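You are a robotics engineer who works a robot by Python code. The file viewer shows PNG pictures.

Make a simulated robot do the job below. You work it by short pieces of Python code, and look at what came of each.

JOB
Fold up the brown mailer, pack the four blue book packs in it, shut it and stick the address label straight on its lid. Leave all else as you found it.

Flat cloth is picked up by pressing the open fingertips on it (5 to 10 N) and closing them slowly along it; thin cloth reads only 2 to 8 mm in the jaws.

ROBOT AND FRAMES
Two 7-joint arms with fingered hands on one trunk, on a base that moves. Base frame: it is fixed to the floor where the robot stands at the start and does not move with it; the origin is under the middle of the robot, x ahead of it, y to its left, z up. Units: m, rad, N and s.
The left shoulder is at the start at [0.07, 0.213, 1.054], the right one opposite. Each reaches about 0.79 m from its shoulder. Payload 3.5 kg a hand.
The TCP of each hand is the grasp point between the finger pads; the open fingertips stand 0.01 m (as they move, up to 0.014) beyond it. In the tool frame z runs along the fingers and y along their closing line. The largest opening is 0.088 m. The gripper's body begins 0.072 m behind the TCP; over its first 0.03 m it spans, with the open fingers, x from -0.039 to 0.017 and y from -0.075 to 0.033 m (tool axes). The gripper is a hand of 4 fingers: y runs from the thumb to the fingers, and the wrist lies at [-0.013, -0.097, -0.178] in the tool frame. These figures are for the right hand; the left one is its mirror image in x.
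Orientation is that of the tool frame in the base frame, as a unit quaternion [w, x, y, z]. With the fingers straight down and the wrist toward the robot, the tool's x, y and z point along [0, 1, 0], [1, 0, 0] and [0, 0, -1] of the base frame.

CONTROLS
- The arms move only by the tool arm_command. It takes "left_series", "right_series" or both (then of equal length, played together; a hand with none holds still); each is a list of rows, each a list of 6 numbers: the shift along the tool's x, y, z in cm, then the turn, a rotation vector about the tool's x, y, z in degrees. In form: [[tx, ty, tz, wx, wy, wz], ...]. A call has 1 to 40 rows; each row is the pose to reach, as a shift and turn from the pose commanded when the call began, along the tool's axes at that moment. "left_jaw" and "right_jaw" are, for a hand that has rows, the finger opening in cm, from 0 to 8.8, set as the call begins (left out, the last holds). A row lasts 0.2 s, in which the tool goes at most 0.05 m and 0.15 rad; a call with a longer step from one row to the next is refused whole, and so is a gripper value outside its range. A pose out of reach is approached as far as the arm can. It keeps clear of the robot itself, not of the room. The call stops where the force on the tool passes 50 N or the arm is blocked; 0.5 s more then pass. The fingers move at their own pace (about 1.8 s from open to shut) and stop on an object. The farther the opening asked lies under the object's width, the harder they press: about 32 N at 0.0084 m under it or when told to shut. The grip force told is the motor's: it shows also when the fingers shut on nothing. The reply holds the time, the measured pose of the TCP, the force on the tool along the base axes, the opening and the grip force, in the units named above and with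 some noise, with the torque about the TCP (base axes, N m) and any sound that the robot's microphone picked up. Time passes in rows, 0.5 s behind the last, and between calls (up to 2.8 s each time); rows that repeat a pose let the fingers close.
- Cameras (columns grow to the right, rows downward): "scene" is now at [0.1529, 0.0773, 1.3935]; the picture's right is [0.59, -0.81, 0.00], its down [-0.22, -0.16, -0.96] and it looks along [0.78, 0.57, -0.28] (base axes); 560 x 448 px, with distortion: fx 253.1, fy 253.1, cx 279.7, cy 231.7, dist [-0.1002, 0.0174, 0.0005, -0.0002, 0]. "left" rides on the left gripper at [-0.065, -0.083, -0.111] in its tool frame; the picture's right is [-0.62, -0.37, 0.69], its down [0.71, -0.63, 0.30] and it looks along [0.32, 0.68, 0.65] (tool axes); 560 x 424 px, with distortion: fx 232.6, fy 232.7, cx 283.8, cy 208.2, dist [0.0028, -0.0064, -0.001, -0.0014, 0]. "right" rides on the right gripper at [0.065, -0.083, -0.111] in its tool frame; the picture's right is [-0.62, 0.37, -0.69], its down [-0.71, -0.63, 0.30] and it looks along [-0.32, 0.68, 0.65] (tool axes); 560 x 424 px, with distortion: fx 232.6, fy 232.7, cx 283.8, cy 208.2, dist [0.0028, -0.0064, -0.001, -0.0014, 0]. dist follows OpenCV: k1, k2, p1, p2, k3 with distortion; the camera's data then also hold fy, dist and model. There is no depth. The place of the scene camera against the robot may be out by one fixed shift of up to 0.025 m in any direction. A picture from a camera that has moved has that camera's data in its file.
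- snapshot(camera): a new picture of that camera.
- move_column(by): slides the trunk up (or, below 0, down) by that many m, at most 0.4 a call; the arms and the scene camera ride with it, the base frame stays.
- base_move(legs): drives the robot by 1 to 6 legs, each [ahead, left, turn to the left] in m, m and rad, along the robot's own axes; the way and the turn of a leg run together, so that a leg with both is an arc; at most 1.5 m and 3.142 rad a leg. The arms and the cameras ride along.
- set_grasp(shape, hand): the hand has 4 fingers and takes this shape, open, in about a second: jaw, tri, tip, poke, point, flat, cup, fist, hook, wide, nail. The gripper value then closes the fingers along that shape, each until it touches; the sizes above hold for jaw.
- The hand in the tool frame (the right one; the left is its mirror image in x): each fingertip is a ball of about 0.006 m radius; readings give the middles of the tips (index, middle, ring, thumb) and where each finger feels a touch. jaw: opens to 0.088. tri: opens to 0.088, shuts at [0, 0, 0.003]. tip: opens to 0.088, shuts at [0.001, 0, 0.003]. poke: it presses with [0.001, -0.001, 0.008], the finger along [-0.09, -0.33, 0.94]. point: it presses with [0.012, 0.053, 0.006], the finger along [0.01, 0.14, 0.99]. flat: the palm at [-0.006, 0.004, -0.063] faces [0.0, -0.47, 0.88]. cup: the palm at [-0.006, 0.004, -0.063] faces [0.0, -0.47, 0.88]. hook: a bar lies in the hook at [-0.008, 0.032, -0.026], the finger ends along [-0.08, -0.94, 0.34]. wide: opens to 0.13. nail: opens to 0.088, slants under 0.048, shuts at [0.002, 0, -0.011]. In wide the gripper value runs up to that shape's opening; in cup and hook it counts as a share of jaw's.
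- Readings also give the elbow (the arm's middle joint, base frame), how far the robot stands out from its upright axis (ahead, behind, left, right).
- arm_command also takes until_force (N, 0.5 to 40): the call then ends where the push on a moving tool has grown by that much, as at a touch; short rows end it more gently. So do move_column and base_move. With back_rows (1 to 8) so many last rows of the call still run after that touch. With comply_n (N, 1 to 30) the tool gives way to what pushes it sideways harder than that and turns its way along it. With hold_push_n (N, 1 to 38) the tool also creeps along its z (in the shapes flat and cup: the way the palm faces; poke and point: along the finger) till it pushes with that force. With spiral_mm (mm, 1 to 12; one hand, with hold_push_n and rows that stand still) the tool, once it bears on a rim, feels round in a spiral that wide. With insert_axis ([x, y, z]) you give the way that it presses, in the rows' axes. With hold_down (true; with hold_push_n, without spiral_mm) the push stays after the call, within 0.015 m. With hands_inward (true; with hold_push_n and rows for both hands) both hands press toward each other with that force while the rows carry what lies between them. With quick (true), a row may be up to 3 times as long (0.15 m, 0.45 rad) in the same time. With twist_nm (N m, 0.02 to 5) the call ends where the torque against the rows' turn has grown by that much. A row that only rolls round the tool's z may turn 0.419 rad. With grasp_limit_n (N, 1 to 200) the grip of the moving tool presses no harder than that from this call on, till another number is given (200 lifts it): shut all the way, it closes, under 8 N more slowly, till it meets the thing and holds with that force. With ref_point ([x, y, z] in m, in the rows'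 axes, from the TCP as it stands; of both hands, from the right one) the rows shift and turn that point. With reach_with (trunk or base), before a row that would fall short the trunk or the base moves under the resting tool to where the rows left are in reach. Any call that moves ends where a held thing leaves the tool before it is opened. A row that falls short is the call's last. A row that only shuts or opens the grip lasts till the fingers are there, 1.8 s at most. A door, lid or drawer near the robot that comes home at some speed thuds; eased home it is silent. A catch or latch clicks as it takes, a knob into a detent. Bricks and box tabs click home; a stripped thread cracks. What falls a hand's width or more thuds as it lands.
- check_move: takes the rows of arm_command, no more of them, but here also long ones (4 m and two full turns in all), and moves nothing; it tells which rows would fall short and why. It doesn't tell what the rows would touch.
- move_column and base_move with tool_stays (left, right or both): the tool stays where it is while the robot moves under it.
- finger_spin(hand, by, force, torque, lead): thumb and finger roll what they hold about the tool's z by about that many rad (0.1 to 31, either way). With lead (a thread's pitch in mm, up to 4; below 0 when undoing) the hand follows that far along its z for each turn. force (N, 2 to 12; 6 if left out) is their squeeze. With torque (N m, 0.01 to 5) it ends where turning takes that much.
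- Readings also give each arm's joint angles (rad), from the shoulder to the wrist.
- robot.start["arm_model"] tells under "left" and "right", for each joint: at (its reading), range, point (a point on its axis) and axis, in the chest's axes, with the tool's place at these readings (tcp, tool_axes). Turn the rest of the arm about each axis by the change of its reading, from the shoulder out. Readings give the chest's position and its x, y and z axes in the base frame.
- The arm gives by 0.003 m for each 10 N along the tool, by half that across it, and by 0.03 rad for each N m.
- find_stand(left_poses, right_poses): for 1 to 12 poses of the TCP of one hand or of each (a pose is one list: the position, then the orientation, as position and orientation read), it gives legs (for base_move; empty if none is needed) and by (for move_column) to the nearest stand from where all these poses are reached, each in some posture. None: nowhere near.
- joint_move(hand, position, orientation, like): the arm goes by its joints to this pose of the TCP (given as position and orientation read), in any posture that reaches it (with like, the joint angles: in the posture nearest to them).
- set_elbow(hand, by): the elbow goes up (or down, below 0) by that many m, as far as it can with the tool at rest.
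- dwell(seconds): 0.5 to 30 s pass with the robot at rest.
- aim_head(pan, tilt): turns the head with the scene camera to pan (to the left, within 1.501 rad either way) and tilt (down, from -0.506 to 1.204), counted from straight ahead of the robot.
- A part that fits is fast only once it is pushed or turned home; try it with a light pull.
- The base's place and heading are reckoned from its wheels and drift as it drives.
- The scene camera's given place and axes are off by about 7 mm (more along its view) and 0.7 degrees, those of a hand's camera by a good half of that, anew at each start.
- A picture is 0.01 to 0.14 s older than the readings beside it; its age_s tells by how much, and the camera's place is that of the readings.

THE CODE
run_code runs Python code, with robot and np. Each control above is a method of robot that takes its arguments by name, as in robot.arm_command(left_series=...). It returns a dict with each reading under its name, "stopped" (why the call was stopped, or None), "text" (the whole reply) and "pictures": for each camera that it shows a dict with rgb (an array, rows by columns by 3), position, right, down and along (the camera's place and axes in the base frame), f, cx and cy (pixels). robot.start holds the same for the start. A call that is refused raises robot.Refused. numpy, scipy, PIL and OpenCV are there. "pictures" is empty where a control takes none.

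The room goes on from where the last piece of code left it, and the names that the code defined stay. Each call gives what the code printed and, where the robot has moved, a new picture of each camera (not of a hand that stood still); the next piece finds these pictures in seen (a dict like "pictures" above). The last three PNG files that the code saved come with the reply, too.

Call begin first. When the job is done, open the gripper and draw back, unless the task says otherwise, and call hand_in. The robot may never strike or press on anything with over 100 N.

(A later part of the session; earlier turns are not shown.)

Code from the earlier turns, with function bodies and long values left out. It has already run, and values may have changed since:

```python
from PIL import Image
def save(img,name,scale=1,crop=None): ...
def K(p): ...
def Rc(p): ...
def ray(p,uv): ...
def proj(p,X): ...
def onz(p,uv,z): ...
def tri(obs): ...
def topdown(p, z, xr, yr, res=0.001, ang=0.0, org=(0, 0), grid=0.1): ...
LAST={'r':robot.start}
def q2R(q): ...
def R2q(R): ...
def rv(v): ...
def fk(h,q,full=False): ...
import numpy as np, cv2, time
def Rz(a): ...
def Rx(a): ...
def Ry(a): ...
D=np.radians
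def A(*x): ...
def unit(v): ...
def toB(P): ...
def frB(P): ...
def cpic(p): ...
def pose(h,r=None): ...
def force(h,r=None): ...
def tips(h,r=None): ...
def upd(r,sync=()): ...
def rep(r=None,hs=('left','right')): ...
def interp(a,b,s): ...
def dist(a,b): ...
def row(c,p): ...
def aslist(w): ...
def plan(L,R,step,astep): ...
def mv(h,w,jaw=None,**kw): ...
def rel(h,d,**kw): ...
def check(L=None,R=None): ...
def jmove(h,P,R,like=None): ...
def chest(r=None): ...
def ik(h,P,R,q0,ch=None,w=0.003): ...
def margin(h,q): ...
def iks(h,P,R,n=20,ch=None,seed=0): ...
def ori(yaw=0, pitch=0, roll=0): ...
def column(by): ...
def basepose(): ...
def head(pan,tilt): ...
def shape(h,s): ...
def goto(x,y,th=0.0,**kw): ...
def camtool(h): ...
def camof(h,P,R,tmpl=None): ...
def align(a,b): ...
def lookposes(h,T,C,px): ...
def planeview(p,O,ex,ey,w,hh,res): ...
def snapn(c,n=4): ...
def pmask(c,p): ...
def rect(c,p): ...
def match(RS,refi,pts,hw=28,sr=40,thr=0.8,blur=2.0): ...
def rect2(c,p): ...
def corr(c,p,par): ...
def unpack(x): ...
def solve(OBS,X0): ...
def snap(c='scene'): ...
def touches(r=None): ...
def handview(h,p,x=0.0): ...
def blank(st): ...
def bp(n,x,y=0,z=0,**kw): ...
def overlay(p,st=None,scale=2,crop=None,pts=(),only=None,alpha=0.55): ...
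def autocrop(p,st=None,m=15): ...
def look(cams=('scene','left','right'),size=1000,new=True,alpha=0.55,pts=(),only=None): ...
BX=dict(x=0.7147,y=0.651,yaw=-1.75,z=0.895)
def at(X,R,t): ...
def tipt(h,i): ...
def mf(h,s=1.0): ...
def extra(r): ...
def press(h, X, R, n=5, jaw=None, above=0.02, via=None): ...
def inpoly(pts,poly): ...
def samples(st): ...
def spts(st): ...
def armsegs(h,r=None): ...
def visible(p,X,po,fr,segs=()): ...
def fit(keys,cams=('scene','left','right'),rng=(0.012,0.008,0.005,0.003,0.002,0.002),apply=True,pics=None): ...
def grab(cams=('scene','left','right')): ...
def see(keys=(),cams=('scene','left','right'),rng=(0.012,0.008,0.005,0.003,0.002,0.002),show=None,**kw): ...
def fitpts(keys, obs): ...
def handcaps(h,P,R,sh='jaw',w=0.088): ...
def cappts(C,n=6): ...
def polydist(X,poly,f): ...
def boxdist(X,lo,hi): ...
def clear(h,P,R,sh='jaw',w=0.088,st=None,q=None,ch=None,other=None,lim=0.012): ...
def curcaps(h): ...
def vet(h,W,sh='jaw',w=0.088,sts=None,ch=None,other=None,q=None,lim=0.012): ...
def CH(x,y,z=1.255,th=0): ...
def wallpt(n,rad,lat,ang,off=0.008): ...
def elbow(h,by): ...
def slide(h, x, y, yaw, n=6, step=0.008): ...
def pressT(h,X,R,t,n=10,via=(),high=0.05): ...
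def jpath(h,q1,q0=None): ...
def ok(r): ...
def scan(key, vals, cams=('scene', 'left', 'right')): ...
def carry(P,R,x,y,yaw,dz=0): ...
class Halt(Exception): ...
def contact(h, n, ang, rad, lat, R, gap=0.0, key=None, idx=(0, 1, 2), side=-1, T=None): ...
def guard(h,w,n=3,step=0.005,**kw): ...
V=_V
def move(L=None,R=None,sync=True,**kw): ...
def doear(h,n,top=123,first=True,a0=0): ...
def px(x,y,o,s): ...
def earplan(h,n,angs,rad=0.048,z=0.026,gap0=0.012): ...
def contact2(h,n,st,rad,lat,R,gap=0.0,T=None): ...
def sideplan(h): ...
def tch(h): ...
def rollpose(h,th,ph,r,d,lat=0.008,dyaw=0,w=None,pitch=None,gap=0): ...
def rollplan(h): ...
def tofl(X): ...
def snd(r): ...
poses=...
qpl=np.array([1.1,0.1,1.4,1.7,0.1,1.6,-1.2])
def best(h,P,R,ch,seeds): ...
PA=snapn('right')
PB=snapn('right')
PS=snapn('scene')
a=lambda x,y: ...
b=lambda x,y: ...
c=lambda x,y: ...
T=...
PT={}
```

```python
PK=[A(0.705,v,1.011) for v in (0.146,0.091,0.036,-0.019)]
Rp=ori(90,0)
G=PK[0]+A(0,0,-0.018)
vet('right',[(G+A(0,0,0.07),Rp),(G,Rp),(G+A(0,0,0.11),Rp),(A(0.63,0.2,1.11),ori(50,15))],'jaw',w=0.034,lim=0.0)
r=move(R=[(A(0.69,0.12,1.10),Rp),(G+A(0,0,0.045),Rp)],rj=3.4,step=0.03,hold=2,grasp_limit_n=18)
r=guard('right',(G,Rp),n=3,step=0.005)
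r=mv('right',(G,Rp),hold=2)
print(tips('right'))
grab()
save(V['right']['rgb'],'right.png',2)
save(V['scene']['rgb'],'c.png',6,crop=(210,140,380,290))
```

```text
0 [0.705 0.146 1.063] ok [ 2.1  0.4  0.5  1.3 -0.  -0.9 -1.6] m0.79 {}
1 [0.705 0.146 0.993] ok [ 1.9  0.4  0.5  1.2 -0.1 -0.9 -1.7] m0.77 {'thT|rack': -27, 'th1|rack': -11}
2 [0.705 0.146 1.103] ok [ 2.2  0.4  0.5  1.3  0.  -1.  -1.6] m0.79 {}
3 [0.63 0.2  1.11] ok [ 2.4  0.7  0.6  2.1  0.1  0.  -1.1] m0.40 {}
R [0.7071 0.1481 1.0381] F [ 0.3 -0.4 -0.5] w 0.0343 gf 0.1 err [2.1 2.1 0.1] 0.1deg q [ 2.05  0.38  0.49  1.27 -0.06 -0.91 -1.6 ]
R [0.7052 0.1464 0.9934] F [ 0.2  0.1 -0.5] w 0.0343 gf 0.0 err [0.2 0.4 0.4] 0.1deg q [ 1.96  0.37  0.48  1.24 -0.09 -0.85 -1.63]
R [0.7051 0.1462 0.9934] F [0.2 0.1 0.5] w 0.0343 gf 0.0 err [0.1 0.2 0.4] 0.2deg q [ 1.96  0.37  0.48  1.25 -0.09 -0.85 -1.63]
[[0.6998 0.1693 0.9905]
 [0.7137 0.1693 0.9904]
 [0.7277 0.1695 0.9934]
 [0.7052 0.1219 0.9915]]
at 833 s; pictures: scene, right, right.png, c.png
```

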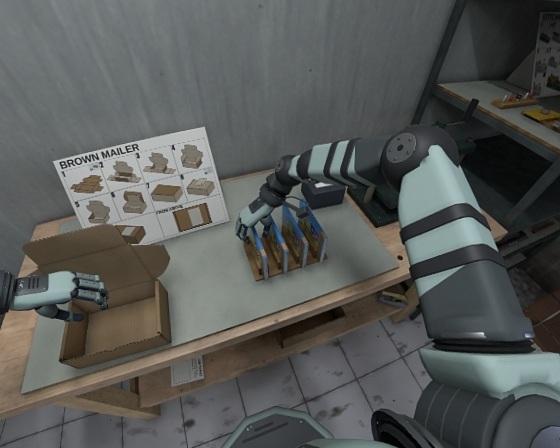

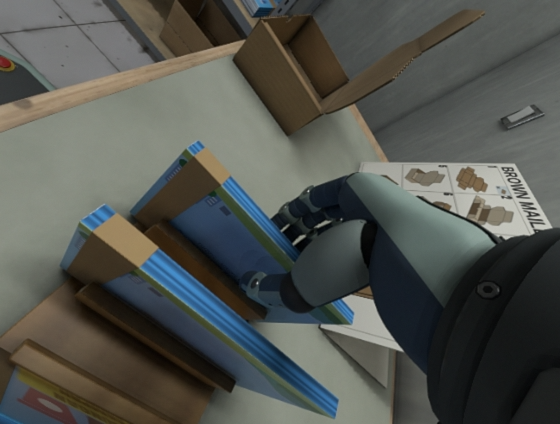

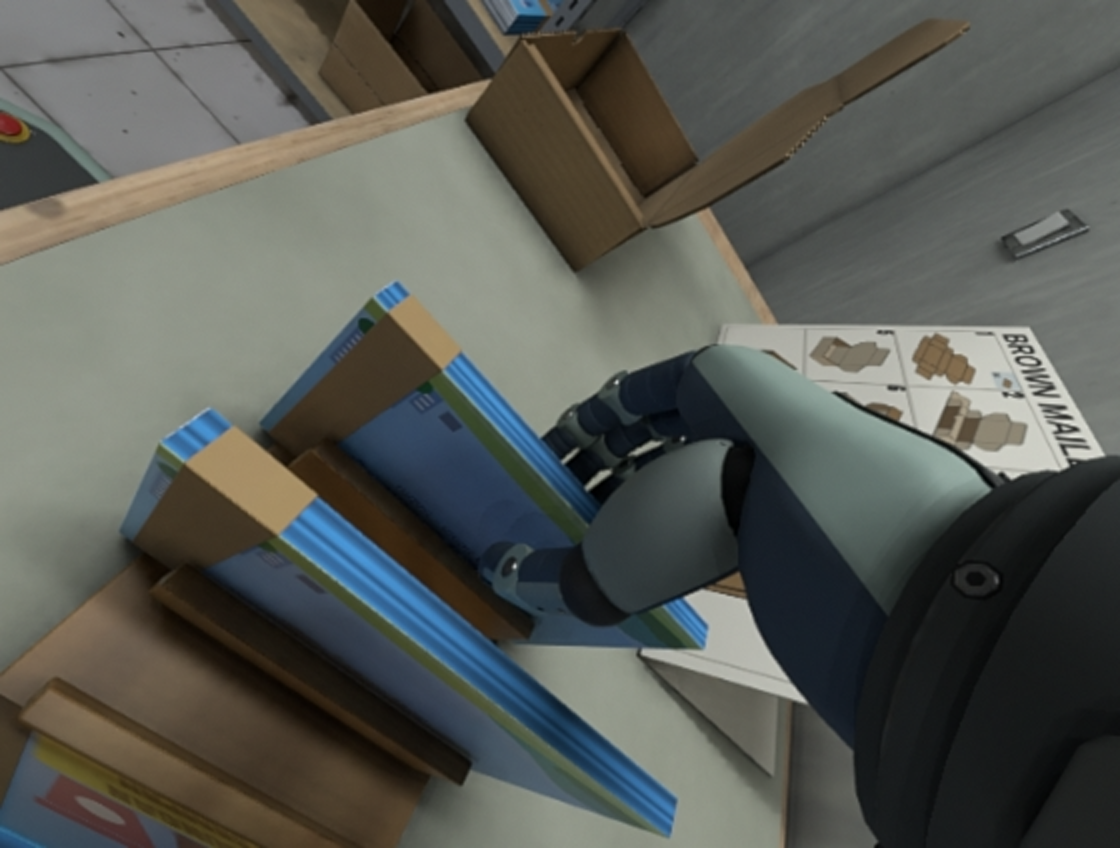

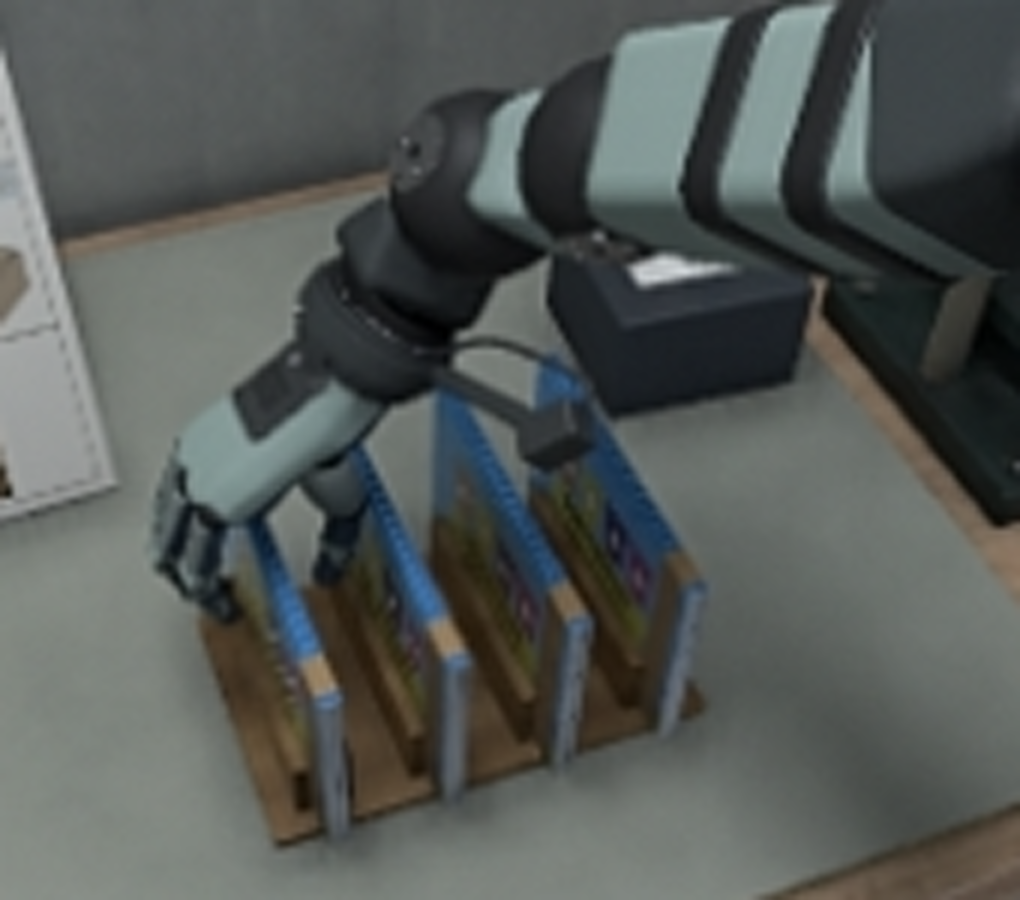

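```python
f0=mf('right',0.6)
r=mv('right',(G,Rp),jaw=0.0,hold=5,grasp_limit_n=18)
print(r['right_fingertips'])
r=mv('right',(G+A(0,0,0.02),Rp),step=0.005,hold=1)
r=mv('right',(G+A(0,0,0.115),Rp),step=0.015,hold=2)
print(f0,mf('right',1.0), LAST['r']['right_wrist_torque'])
PC=snapn('right'); PD=snapn('scene'); PE=snapn('left')
save(PC['rgb'],'a.png',2)
save(PD['rgb'],'b.png',6,crop=(200,130,370,290))
save(PE['rgb'],'c.png',6,crop=(190,70,340,220))
```

```text
R [0.7054 0.1454 0.9933] F [ 0.7  0.9 -1.1] w 0.0036 gf 17.9 err [ 0.4 -0.6  0.3] 0.1deg q [ 1.96  0.37  0.47  1.25 -0.09 -0.85 -1.64]
   {'right_touch': [[0.0071, 0.0028, 0.0033], [-0.0079, 0.0025, 0.0025], [-0.0227, 0.0021, 0.0014], [0.0011, -0.0079, 0.0013]]}
[[0.0073, 0.0046, 0.0025], [-0.0078, 0.0061, 0.0027], [-0.0231, 0.0063, 0.0015], [0.0017, -0.0109, 0.0027]]
R [0.7051 0.1448 1.0156] F [-0.1  0.3 -0.9] w 0.0036 gf 18.2 err [ 0.1 -1.2  2.6] 0.1deg q [ 2.01  0.38  0.47  1.26 -0.09 -0.87 -1.62]
   {'right_touch': [[0.0073, 0.0018, 0.003], [-0.0087, 0.0023, 0.003], [-0.0234, 0.0017, 0.001], [0.0011, -0.0081, 0.0012]]}
R [0.7057 0.1465 1.1088] F [-1.   0.2 -0.6] w 0.0036 gf 18.1 err [0.7 0.5 0.8] 0.2deg q [ 2.19  0.4   0.54  1.28  0.03 -1.02 -1.58]
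   {'right_touch': [[0.0071, 0.0029, 0.0034], [-0.0091, 0.0022, 0.0029], [-0.0227, 0.0004, -0.0002], [0.0011, -0.0079, 0.0018]]}
[-0.0336 -0.2603  0.34  ] [-0.1762 -0.2819 -0.9   ] [0.0, 0.0, 0.0]
at 840 s; pictures: scene, right, a.png, b.png, c.png
```

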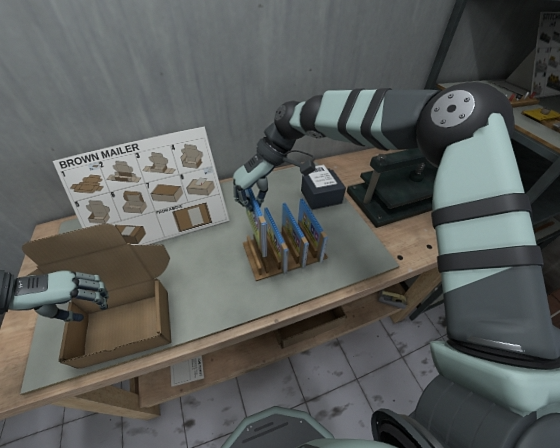

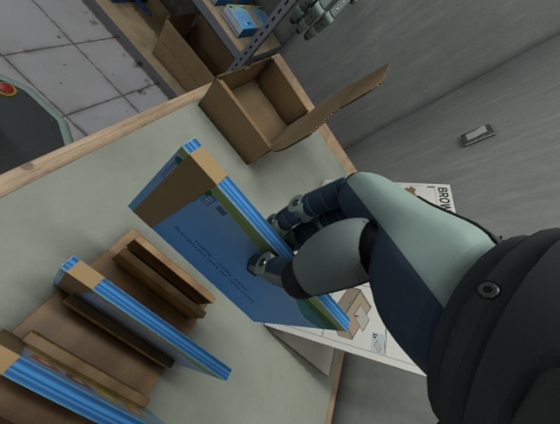

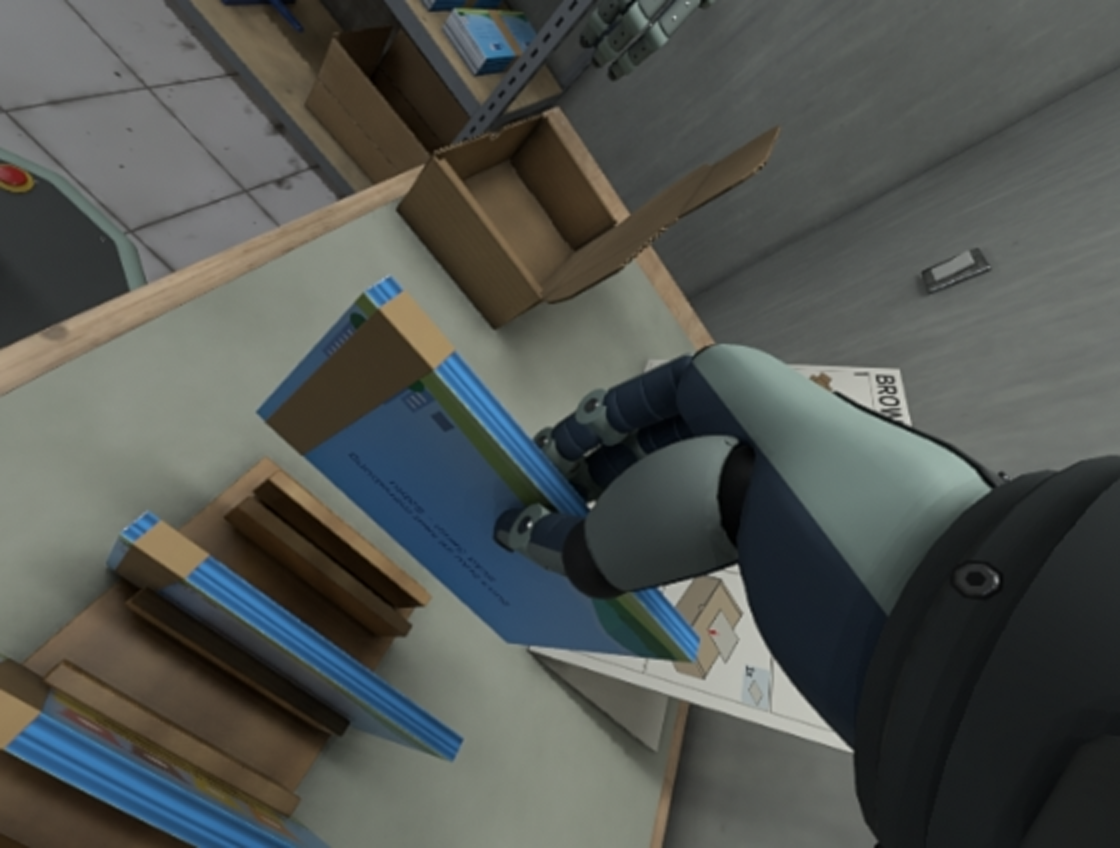

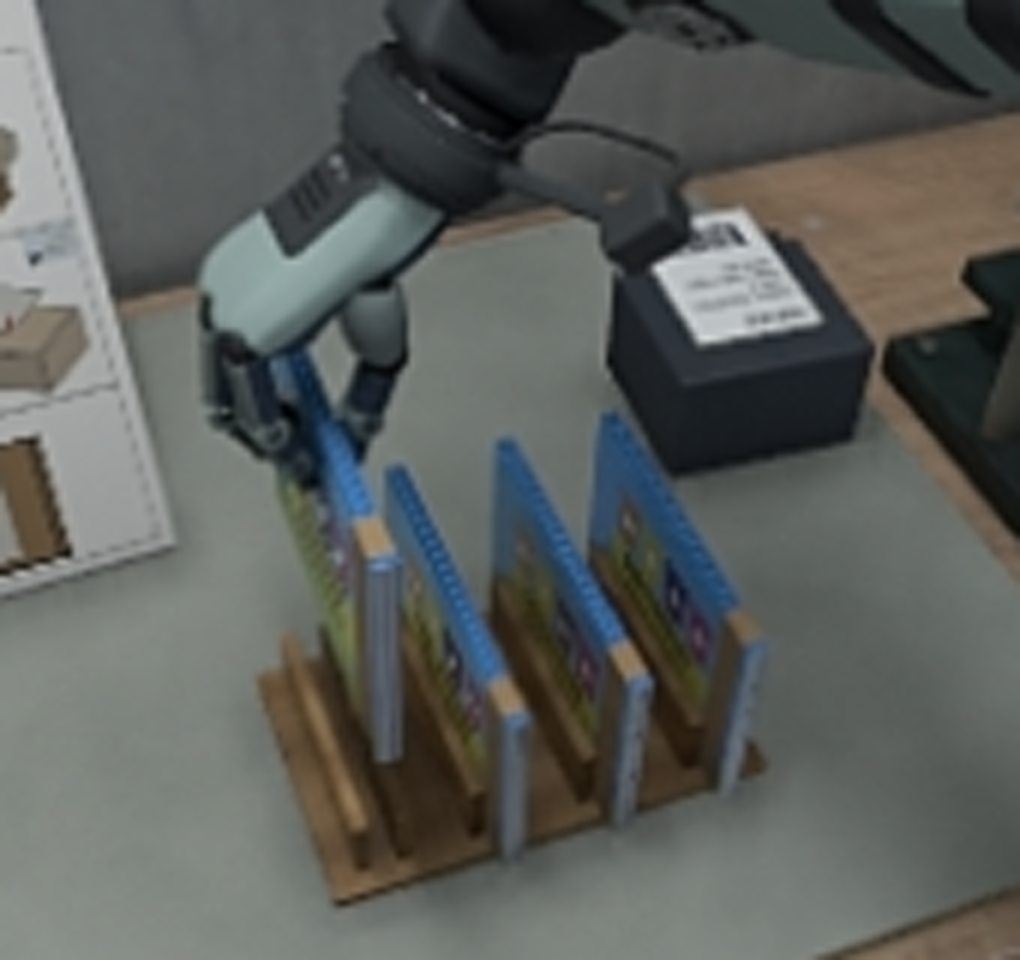

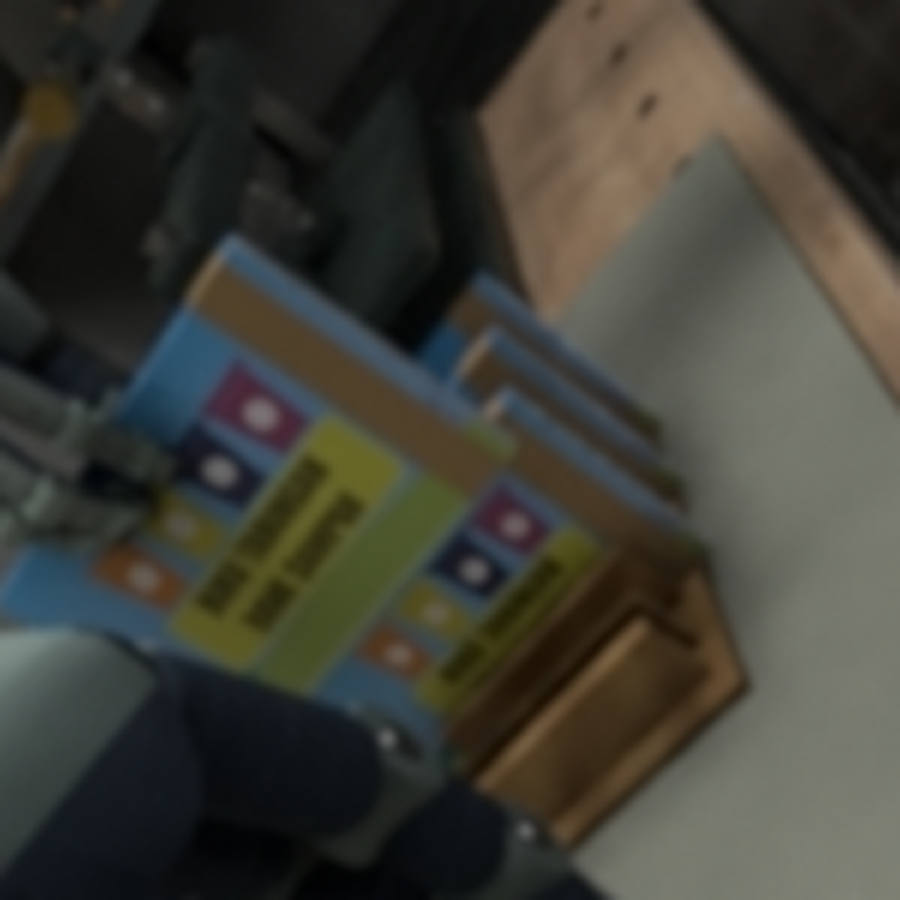

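```python
from scipy.optimize import least_squares
from scipy.spatial.transform import Rotation as Rot
def packfit(obs,P,R,dims=None,x0=None):
    # pack frame = tool frame nominal: x along length, y thickness, z depth ; origin = centre of the top edge
    def pt(x,s):
        L_,H_,T_=dims if dims is not None else (x[6],x[7],0.0102)
        return P+R@(x[:3]+Rot.from_rotvec(x[3:6]).as_matrix()@A(s[0]*L_/2,s[1]*T_/2,s[2]*H_))
    def f(x):
        e=[(proj(p,pt(x,s))[0]-np.array(uv)) for (p,uv),s in obs]
        return np.concatenate(e+[(x[6:]-[0.157,0.110])*150,[(x[1]+0.0028)*300]])
    o=least_squares(f,np.array([0,-0.003,-0.018,0,0,0,0.157,0.110]))
    print('pos',np.round(o.x[:3]*1000,1),'rot',np.round(np.degrees(o.x[3:6]),1),'dims',np.round(o.x[6:]*1000,1),'res',np.round(o.fun[:-3],1))
    return o.x
a=lambda x,y:(PC,px(x,y,(0,0),2)); b=lambda x,y:(PD,px(x,y,(200,130),6)); c=lambda x,y:(PE,px(x,y,(190,70),6))
P,R=pose('right')
xf=packfit([(a(366,294),(1,-1,0)),(a(390,277),(1,1,0)),(a(258,411),(1,-1,1)),(a(694,661),(-1,-1,0)),(a(700,636),(-1,1,0)),(a(508,641),(-1,-1,1)),
 (b(386,565),(1,0,0)),(b(388,760),(1,0,1)),(c(228,240),(1,1,0)),(c(518,440),(1,1,1))],P,R)
```

```text
pos [  2.8  -4.9 -17.3] rot [-2.6  1.1  1. ] dims [159.  108.3] res [-0.9  0.   1.1 -0.5 -0.9 -0.1 -0.3  0.5 -0.  -0.4  0.4 -0.3  0.1 -0.4  0.1 -0.5 -0.   1.  -0.8  1.7]
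at 840 s; pictures: none, as the robot has not moved
```

```python
ZF=0.897; PH=0.108; PTK=0.0102
def boxpt(s,h,lat=0.0):
    X=bp('floor',s-0.0673,lat); return A(X[0],X[1],ZF+h)
def bR(pitch,dy=0): return ori(BX['yaw']-180+dy,pitch)
def capd(w): return {c[0]:c for c in handcaps('right',A(0,0,0),np.eye(3),'jaw',w)}
def tool2sh(v,pitch):
    p=D(pitch); return np.array([-(v[1]*np.cos(p)+v[2]*np.sin(p)), v[1]*np.sin(p)-v[2]*np.cos(p)])
def segd(p,a,b):
    t=np.clip((p-a)@(b-a)/((b-a)@(b-a)),0,1); return np.linalg.norm(p-a-t*(b-a))
def lowerpose(k,al,pitch,w,d,s0=0.0105,hmin=0.0085):
    h0=k*PTK; C=np.array([s0+PH*np.sin(D(al)),h0+PH*np.cos(D(al))])
    c=capd(w); bt=tool2sh(c['thT'][2],pitch); jt=tool2sh(c['thT'][1],pitch); l=(jt-bt)/np.linalg.norm(jt-bt); n=np.array([l[1],-l[0]])
    B=C-d*l+(0.006+0.0015*d/0.018)*n
    if B[1]<h0+hmin and k==0: B[1]=hmin
    T=B-bt
    # clearances
    e=np.array([np.sin(D(al)),np.cos(D(al))]); m=np.array([-e[1],e[0]]); F=np.array([s0,h0])
    ft=T+tool2sh(c['midT'][2],pitch); cf=(ft-F)@m-PTK-0.006
    cw=min(min(segd(np.array([0.1346+0.004*hh/0.07,hh]),T+tool2sh(c[nm][1],pitch),T+tool2sh(c[nm][2],pitch))-c[nm][3] for hh in np.linspace(0,0.069,15)) for nm in ('th0','th1','thT','wrist'))
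    cb=(T+tool2sh(c['mid0'][2],pitch))[0]-0.008
    return T,B,C,cf,cw,cb,np.degrees(np.arctan2(l[0],l[1]))
for k in (0,1,3):
  print('k',k)
  for al,pi,w,d in ((50,32,0.03,0.017),(56,22,0.045,0.016),(63,15,0.06,0.014),(70,11,0.075,0.012),(77,9,0.088,0.01),(84,7,0.088,0.007),(88,6,0.088,0.002)):
    T,B,C,cf,cw,cb,be=lowerpose(k,al,pi,w,d)
    print(al,pi,w,'TCP',np.round(T*1000),'ball',np.round(B*1000),'corner',np.round(C*1000),'fing %.0f wall %.0f back %.0f beta %.0f'%(cf*1000,cw*1000,cb*1000,be))
```

```text
k 0
50 32 0.03 TCP [66. 67.] ball [83. 54.] corner [93. 69.] fing 18 wall 14 back 37 beta 57
56 22 0.045 TCP [70. 56.] ball [95. 43.] corner [100.  60.] fing 19 wall 12 back 31 beta 40
63 15 0.06 TCP [73. 45.] ball [107.  33.] corner [107.  49.] fing 17 wall 9 back 27 beta 25
70 11 0.075 TCP [74. 34.] ball [116.  24.] corner [112.  37.] fing 14 wall 8 back 23 beta 14
77 9 0.088 TCP [72. 23.] ball [121.  14.] corner [116.  24.] fing 9 wall 6 back 18 beta 6
84 7 0.088 TCP [75. 17.] ball [124.   8.] corner [118.  11.] fing 2 wall 3 back 19 beta 4
88 6 0.088 TCP [75. 16.] ball [124.   8.] corner [118.   4.] fing 1 wall 3 back 19 beta 3
k 1
50 32 0.03 TCP [66. 77.] ball [83. 64.] corner [93. 80.] fing 18 wall 22 back 37 beta 57
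56 22 0.045 TCP [70. 66.] ball [95. 54.] corner [100.  71.] fing 19 wall 19 back 31 beta 40
63 15 0.06 TCP [73. 55.] ball [107.  44.] corner [107.  59.] fing 17 wall 14 back 27 beta 25
70 11 0.075 TCP [74. 44.] ball [116.  34.] corner [112.  47.] fing 14 wall 10 back 23 beta 14
77 9 0.088 TCP [72. 34.] ball [121.  24.] corner [116.  34.] fing 9 wall 6 back 18 beta 6
84 7 0.088 TCP [75. 22.] ball [124.  14.] corner [118.  21.] fing -3 wall 4 back 19 beta 4
88 6 0.088 TCP [75. 19.] ball [124.  12.] corner [118.  14.] fing -6 wall 3 back 19 beta 3
k 3
50 32 0.03 TCP [66. 97.] ball [83. 85.] corner [ 93. 100.] fing 18 wall 39 back 37 beta 57
56 22 0.045 TCP [70. 87.] ball [95. 74.] corner [100.  91.] fing 19 wall 29 back 31 beta 40
63 15 0.06 TCP [73. 75.] ball [107.  64.] corner [107.  80.] fing 17 wall 19 back 27 beta 25
70 11 0.075 TCP [74. 64.] ball [116.  54.] corner [112.  68.] fing 14 wall 11 back 23 beta 14
77 9 0.088 TCP [72. 54.] ball [121.  44.] corner [116.  55.] fing 9 wall 7 back 18 beta 6
84 7 0.088 TCP [75. 43.] ball [124.  34.] corner [118.  42.] fing -3 wall 5 back 19 beta 4
88 6 0.088 TCP [75. 39.] ball [124.  32.] corner [118.  34.] fing -6 wall 5 back 19 beta 3
at 840 s; pictures: none, as the robot has not moved
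```

```python
ch=CH(0.0,0.50,1.25,0)
q=np.array([1.2,0.2,1.5,1.4,0.2,1.2,-1.3])
for P,R in [(A(0.50,0.42,1.11),ori(50,15)),(A(0.56,0.50,1.09),ori(20,35)),(boxpt(0.07,0.15),bR(42)),(boxpt(0.068,0.07),bR(42)),(boxpt(0.073,0.045),bR(15)),(boxpt(0.075,0.017),bR(10)),(boxpt(0.07,0.12),bR(20))]:
    q,e=ik('right',P,R,q,ch=ch); print(np.round(P,3),e<1e-3,np.round(q,2),round(margin('right',q),2))
r=mv('right',[(A(0.69,0.19,1.11),ori(80,5)),(A(0.66,0.2,1.11),ori(50,15))],step=0.02,astep=0.08)
goto(0.0,0.50,0)
head(0,0.75)
print(pose('right'))
r=move(L=(A(0.57,0.74,1.08),ori(-80,0)),step=0.04,hold=1)
see(('x','y','yaw','B'))
```

```text
[0.5  0.42 1.11] True [ 1.65  0.9   1.69  2.03  0.83  0.12 -1.32] 0.48
[0.56 0.5  1.09] True [ 1.48  0.58  1.53  2.01  0.41  1.05 -1.22] 0.5
[0.612 0.517 1.047] True [ 1.47  0.25  1.3   1.66  0.25  1.42 -1.07] 0.59
[0.614 0.517 0.967] True [ 1.46  0.12  1.01  1.49  0.09  1.37 -0.93] 0.52
[0.609 0.517 0.942] True [ 1.29  0.15  1.6   1.31  0.85  1.04 -0.83] 0.55
[0.607 0.517 0.914] True [ 1.26  0.12  1.61  1.21  0.84  0.96 -0.86] 0.52
[0.612 0.517 1.017] True [ 1.34  0.16  1.76  1.42  1.07  1.15 -0.74] 0.4
R [0.6586 0.1979 1.1092] F [-0.3  0.  -0.1] w 0.0033 gf 18.0 err [-1.4 -2.1 -0.8] 0.2deg q [ 2.35  0.67  0.65  2.    0.14 -0.02 -1.1 ]
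   {'right_touch': [[0.0041, 0.0042, 0.0028], [-0.0072, 0.0021, 0.0028], [-0.0216, -0.0002, -0.0004], [0.0001, -0.0067, 0.0021]]}
L [0.4196 0.7051 1.099 ] F [0.2 0.8 0.9] w 0.0337 gf 0.0 err [0. 0. 0.] 0.0deg q [ 2.57  1.08  0.47  2.02  0.41 -0.68 -1.81]
R [0.5178 0.4151 1.1105] F [-0.4  0.1 -1. ] w 0.0033 gf 18.4 err [0. 0. 0.] 0.0deg q [ 2.35  0.67  0.65  1.99  0.14 -0.03 -1.1 ]
   {'right_touch': [[0.0055, 0.0043, 0.0025], [-0.0079, 0.0013, 0.0025], [-0.0217, 0.0004, 0.0003], [0.0003, -0.0066, 0.0013]]}
base [-0.0031  0.4946 -0.0001] [0.564, 0.265, 0.546, 0.457]
(array([0.5175, 0.4131, 1.11  ]), array([[-0.7679,  0.619 ,  0.1648],
       [ 0.6405,  0.7425,  0.1962],
       [-0.0009,  0.2562, -0.9666]]))
L [0.5698 0.7379 1.0805] F [ 0.4  0.4 -0.7] w 0.0337 gf 0.2 err [-0.2 -2.1  0.5] 0.6deg q [ 2.15  0.62  0.55  1.25  0.25 -0.99 -1.79]
   {'right_touch': [[0.0053, 0.005, 0.0035], [-0.0081, 0.0033, 0.0027], [-0.0224, 0.0002, -0.0008], [0.0002, -0.0061, 0.0031]]}
fit {'x': 0.6186, 'y': 0.5165, 'yaw': 178.6, 'B': 86.3}
a scene crop (194, 168, 339, 311) scale 6
b left crop (103, 87, 381, 284) scale 3
c right crop (135, 117, 407, 339) scale 3
at 848 s; pictures: scene, right, left, a.png, b.png, c.png
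```

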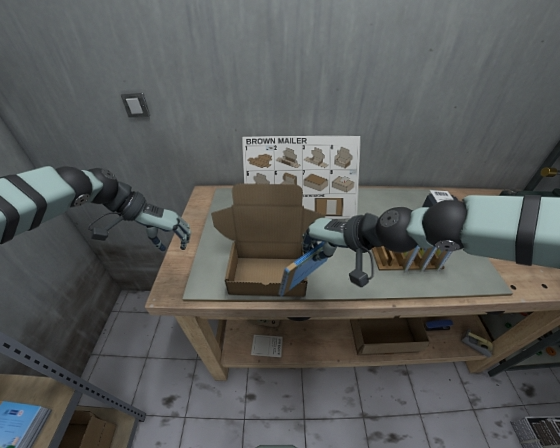

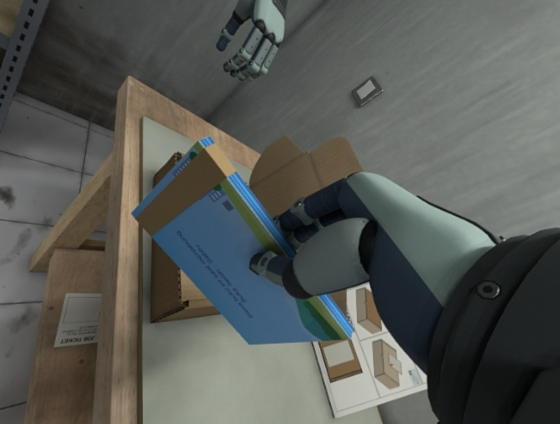

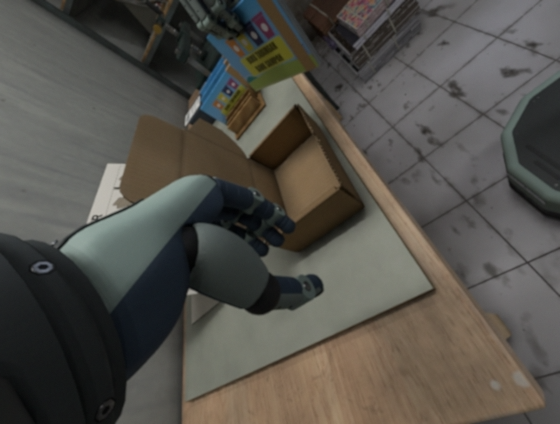

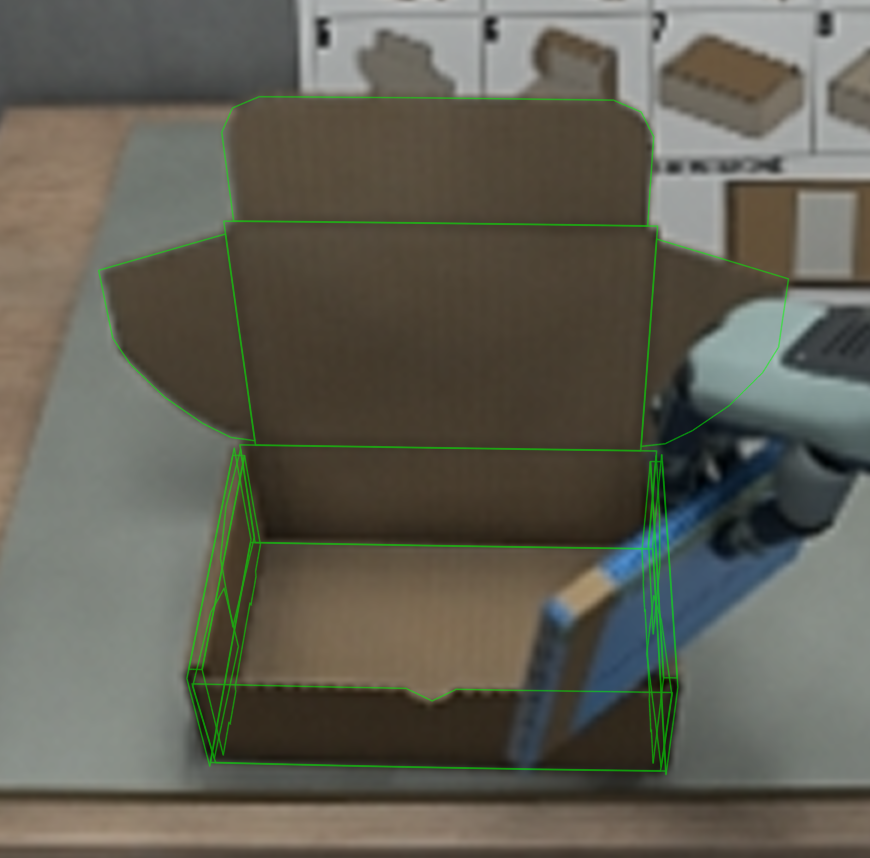

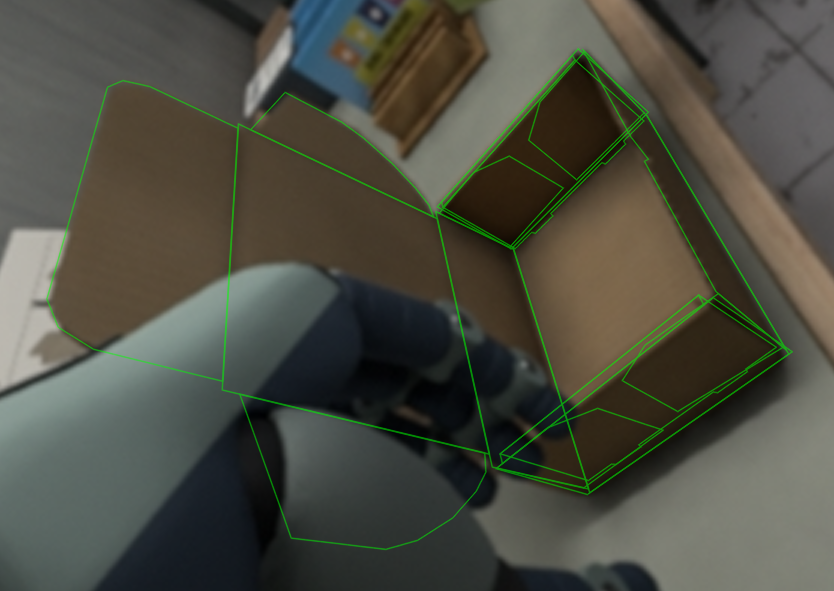

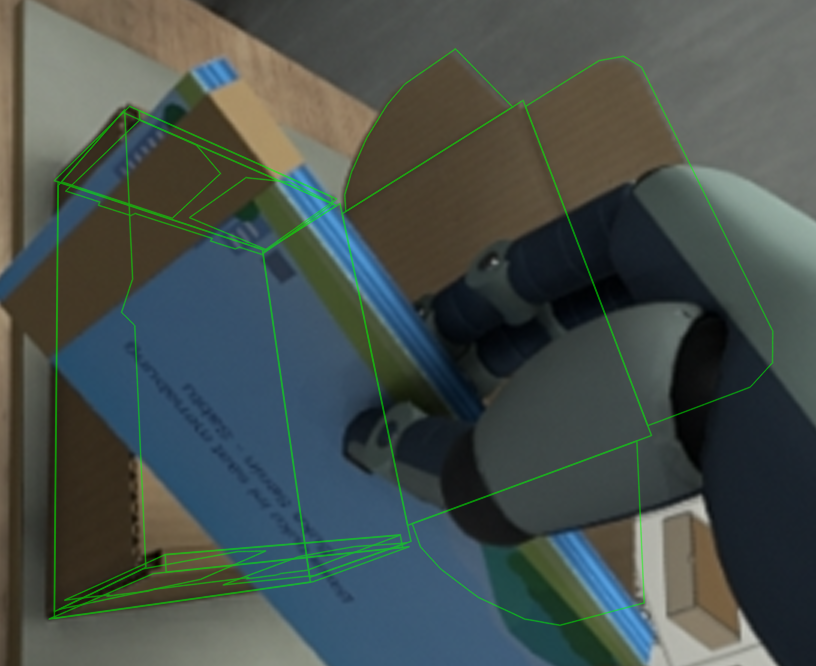

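```python
r=mv('right',[(A(0.56,0.49,1.10),ori(20,28)),(boxpt(0.085,0.175),bR(42))],step=0.02,astep=0.08,hold=2,grasp_limit_n=24)
PC=snapn('right'); PD=snapn('scene'); PE=snapn('left')
save(PC['rgb'],'a.png',2)
save(PD['rgb'],'b.png',7,crop=(200,170,340,310))
save(PE['rgb'],'c.png',4,crop=(150,30,400,270))
```

```text
R [0.6021 0.5143 1.0725] F [ 0.2  0.4 -0.8] w 0.0019 gf 23.3 err [ 1.2 -2.7  0.5] 0.1deg q [ 1.84 -0.09  1.05  1.61  1.34  1.11  0.32]
   {'right_touch': [[0.0066, 0.0048, 0.0047], [-0.0084, 0.0029, 0.0042], [-0.0221, 0.001, -0.0013], [-0.0004, -0.0064, 0.0024]]}
at 852 s; pictures: scene, right, a.png, b.png, c.png
```

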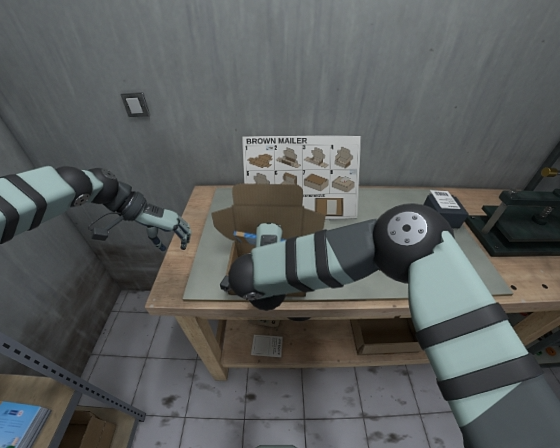

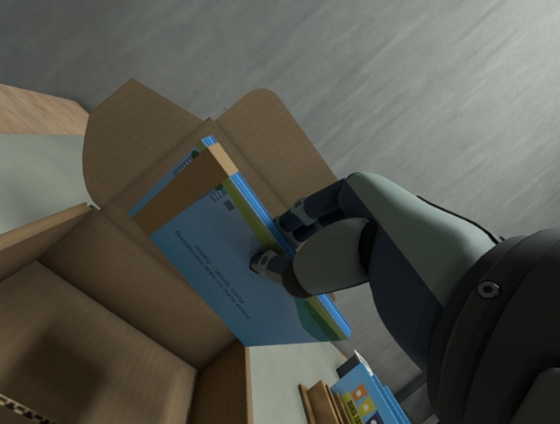

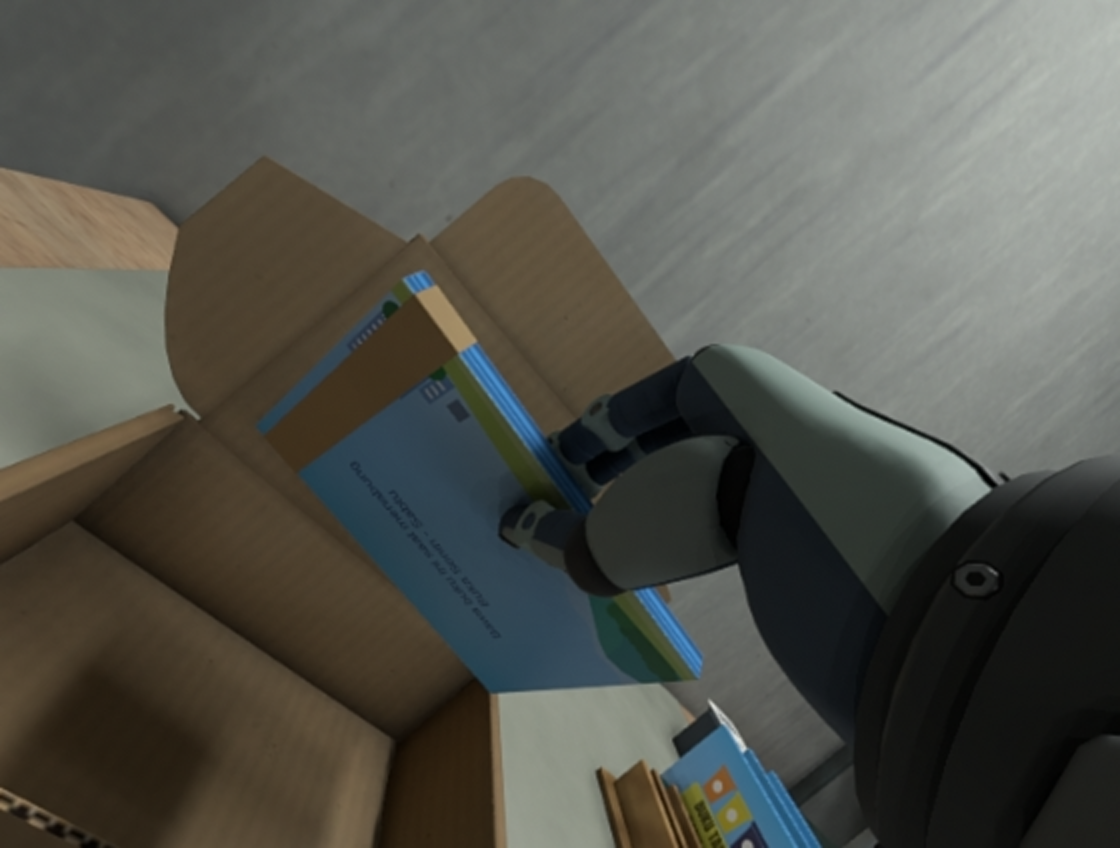

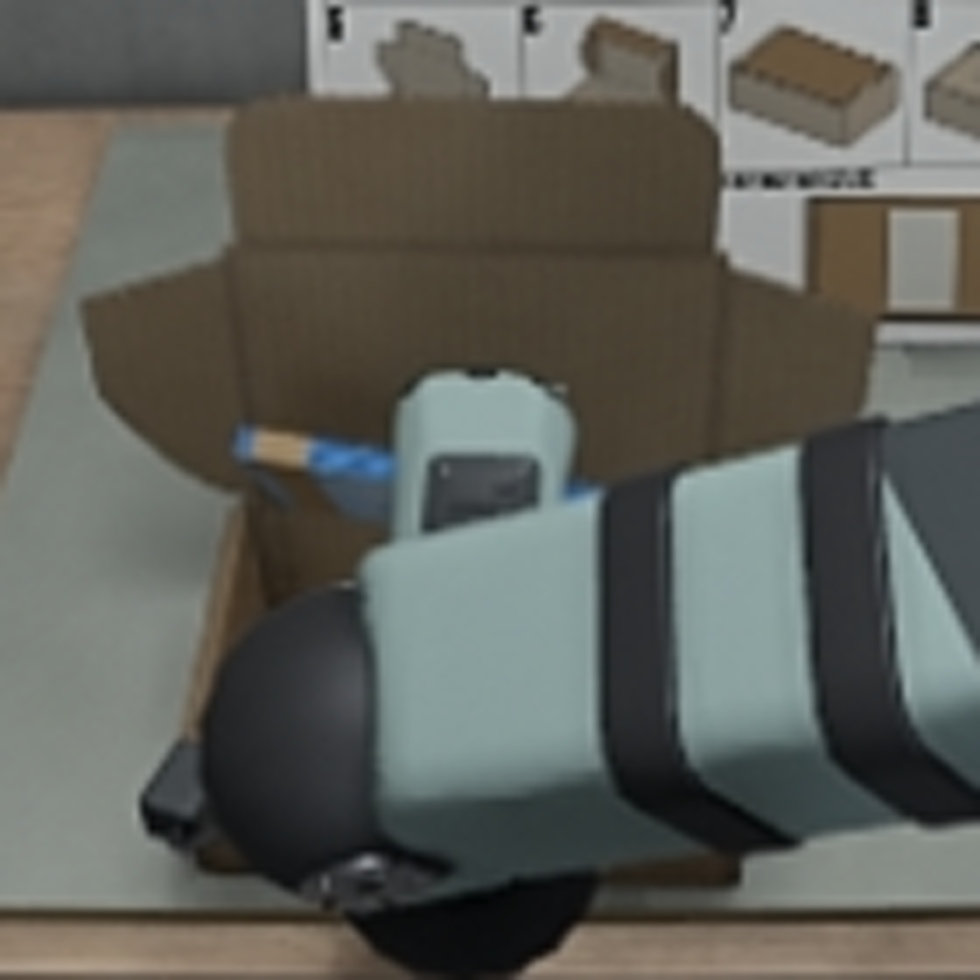

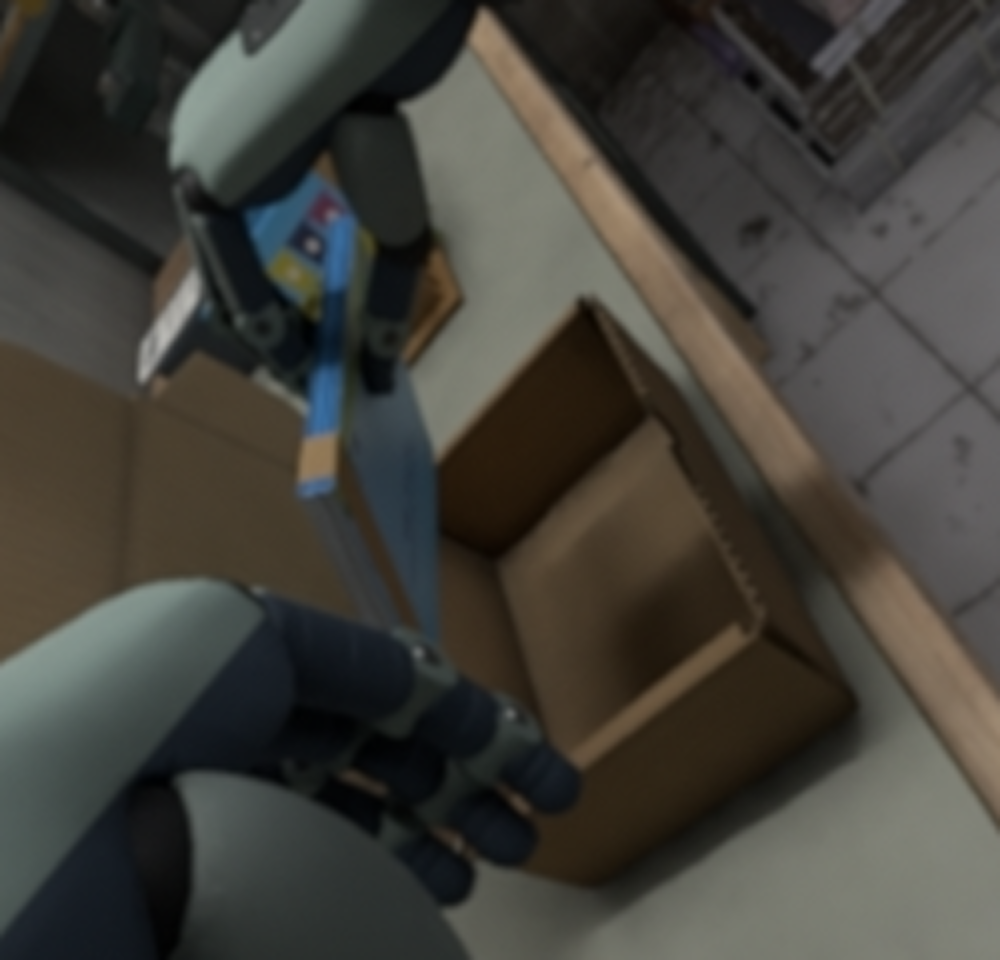

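```python
a=lambda x,y:(PC,px(x,y,(0,0),2)); b=lambda x,y:(PD,px(x,y,(200,170),7)); c=lambda x,y:(PE,px(x,y,(150,30),4))
P,R=pose('right')
xf=packfit([(a(403,279),(1,-1,0)),(a(425,270),(1,1,0)),(a(258,426),(1,-1,1)),(a(698,678),(-1,-1,0)),(a(703,662),(-1,1,0)),(a(493,692),(-1,-1,1)),
 (b(240,443),(1,0,0)),(c(315,490),(1,0,0)),(c(437,462),(-1,-1,1))],P,R,dims=(0.159,0.108,0.0102))
print(LAST['r']['right_elbow'])
elbow('right',-0.15)
print(LAST['r']['right_elbow'],LAST['r']['right_joint angles'])
```

```text
pos [  1.2  -1.2 -18.2] rot [ 6.7 -0.5  9.2] dims [157. 110.] res [-0.2  0.2  0.6  0.7  0.1 -1.4 -0.7  2.  -0.9 -3.  -0.3  0.4 -0.6  0.1  0.9 -0.3 -0.3 -4.2]
[0.1777, 0.451, 1.3156]
R [0.6027 0.5153 1.0729] F [-0.6 -0.4 -1.3] w 0.0019 gf 24.5 err [ 1.8 -1.6  0.9] 0.2deg q [ 1.44  0.29  1.42  1.75  0.23  1.48 -1.19]
   {'right_touch': [[0.0049, 0.0039, 0.0026], [-0.0098, 0.0024, 0.0034], [-0.0234, 0.001, -0.0002], [-0.0013, -0.0062, 0.0023]], 'right hand out of reach, approached as far as the arm can': 'row 1'}
elbow [0.3536 0.2272 1.2092] [0.623, 0.265, 0.449, 0.326]
[0.2238, 0.3557, 1.2092] [1.445, 0.291, 1.421, 1.754, 0.232, 1.478, -1.194]
at 854 s; pictures: scene
```

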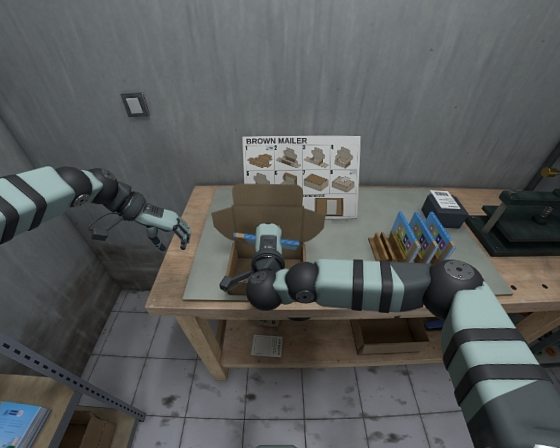

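```python
def setpose(xf,k,al,s0,dh=0.0,lat=0.0):
    Rr=Rot.from_rotvec(xf[3:6]).as_matrix(); Rh=bR(al)@Rr.T
    E=xf[:3]+Rr@A(0,-PTK/2,PH)
    return boxpt(s0,k*PTK+dh,lat)-Rh@E,Rh
def packpts(xf,P,R):
    Rr=Rot.from_rotvec(xf[3:6]).as_matrix()
    return np.array([P+R@(xf[:3]+Rr@A(i*0.0795,j*PTK/2,l*PH)) for i in (1,-1) for j in (-1,1) for l in (0,1)])
def drawpack(p,pts,name,scale=2,crop=None):
    im=cv2.resize(p['rgb'],None,fx=scale,fy=scale,interpolation=cv2.INTER_CUBIC); uv=(proj(p,pts)+0.5)*scale-0.5
    for i in range(8):
        for bit in (1,2,4):
            j=i^bit
            if j>i and np.isfinite(uv[[i,j]]).all(): cv2.line(im,tuple(int(round(x)) for x in uv[i]),tuple(int(round(x)) for x in uv[j]),(255,0,0),1,cv2.LINE_AA)
    if crop is not None: im=im[crop[1]*scale:crop[3]*scale,crop[0]*scale:crop[2]*scale]
    Image.fromarray(im).save(name)
Wp=[setpose(xf,0,39,0.016,0.085),setpose(xf,0,39,0.014,0.02),setpose(xf,0,39,0.0115,0.0)]
vet('right',Wp,'jaw',w=0.01,lim=0.02)
r=mv('right',Wp[0],step=0.02,astep=0.08,hold=1)
r=guard('right',Wp[1],n=2,step=0.005)
r=mv('right',Wp[1],hold=1)
see(('x','y','yaw'))
pts=packpts(xf,*pose('right'))
drawpack(V['right'],pts,'a.png',2); drawpack(V['left'],pts,'b.png',4,(170,50,400,270)); drawpack(V['scene'],pts,'c.png',7,(200,190,340,310))
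```

```text
0 [0.62  0.516 1.057] ok [ 1.6  0.2  1.1  1.7  0.1  1.3 -1.1] m0.64 {}
1 [0.622 0.516 0.992] ok [ 1.6  0.1  0.9  1.6 -0.1  1.3 -1. ] m0.52 {}
2 [0.624 0.516 0.972] ok [ 1.6  0.1  0.8  1.5 -0.1  1.3 -1. ] m0.48 {'th0|F': 20}
R [0.6204 0.5151 1.0565] F [ 0.2 -0.2 -0.6] w 0.0019 gf 24.3 err [ 0.6 -0.7 -0.9] 0.2deg q [ 1.65  0.24  1.08  1.7   0.12  1.31 -1.09]
   {'right_touch': [[0.0057, 0.0042, 0.0028], [-0.0095, 0.0019, 0.0033], [-0.0233, 0.0004, -0.0005], [-0.001, -0.0073, 0.002]]}
R [0.6224 0.5156 0.993 ] F [-0.4 -0.3 -0.7] w 0.0019 gf 23.9 err [ 0.6 -0.1  0.6] 0.2deg q [ 1.61  0.12  0.86  1.57 -0.01  1.3  -0.99]
   {'right_touch': [[0.005, 0.0027, 0.0034], [-0.006, 0.0022, 0.004], [-0.0231, 0.0002, -0.0007], [0.0004, -0.0078, 0.0025]]}
R [0.6222 0.5155 0.993 ] F [-0.7  0.4 -0.6] w 0.0019 gf 24.2 err [ 0.4 -0.2  0.6] 0.1deg q [ 1.61  0.12  0.86  1.57 -0.01  1.3  -0.99]
   {'right_touch': [[0.0051, 0.003, 0.0035], [-0.0057, 0.002, 0.0028], [-0.0226, 0.0002, -0.001], [0.0009, -0.0088, 0.0037]]}
fit {'x': 0.6186, 'y': 0.5182, 'yaw': 177.9}
a scene crop (194, 168, 340, 312) scale 6
b left crop (101, 87, 381, 285) scale 3
c right crop (0, 17, 437, 424) scale 2
at 859 s; pictures: scene, right, a.png, b.png, c.png
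```

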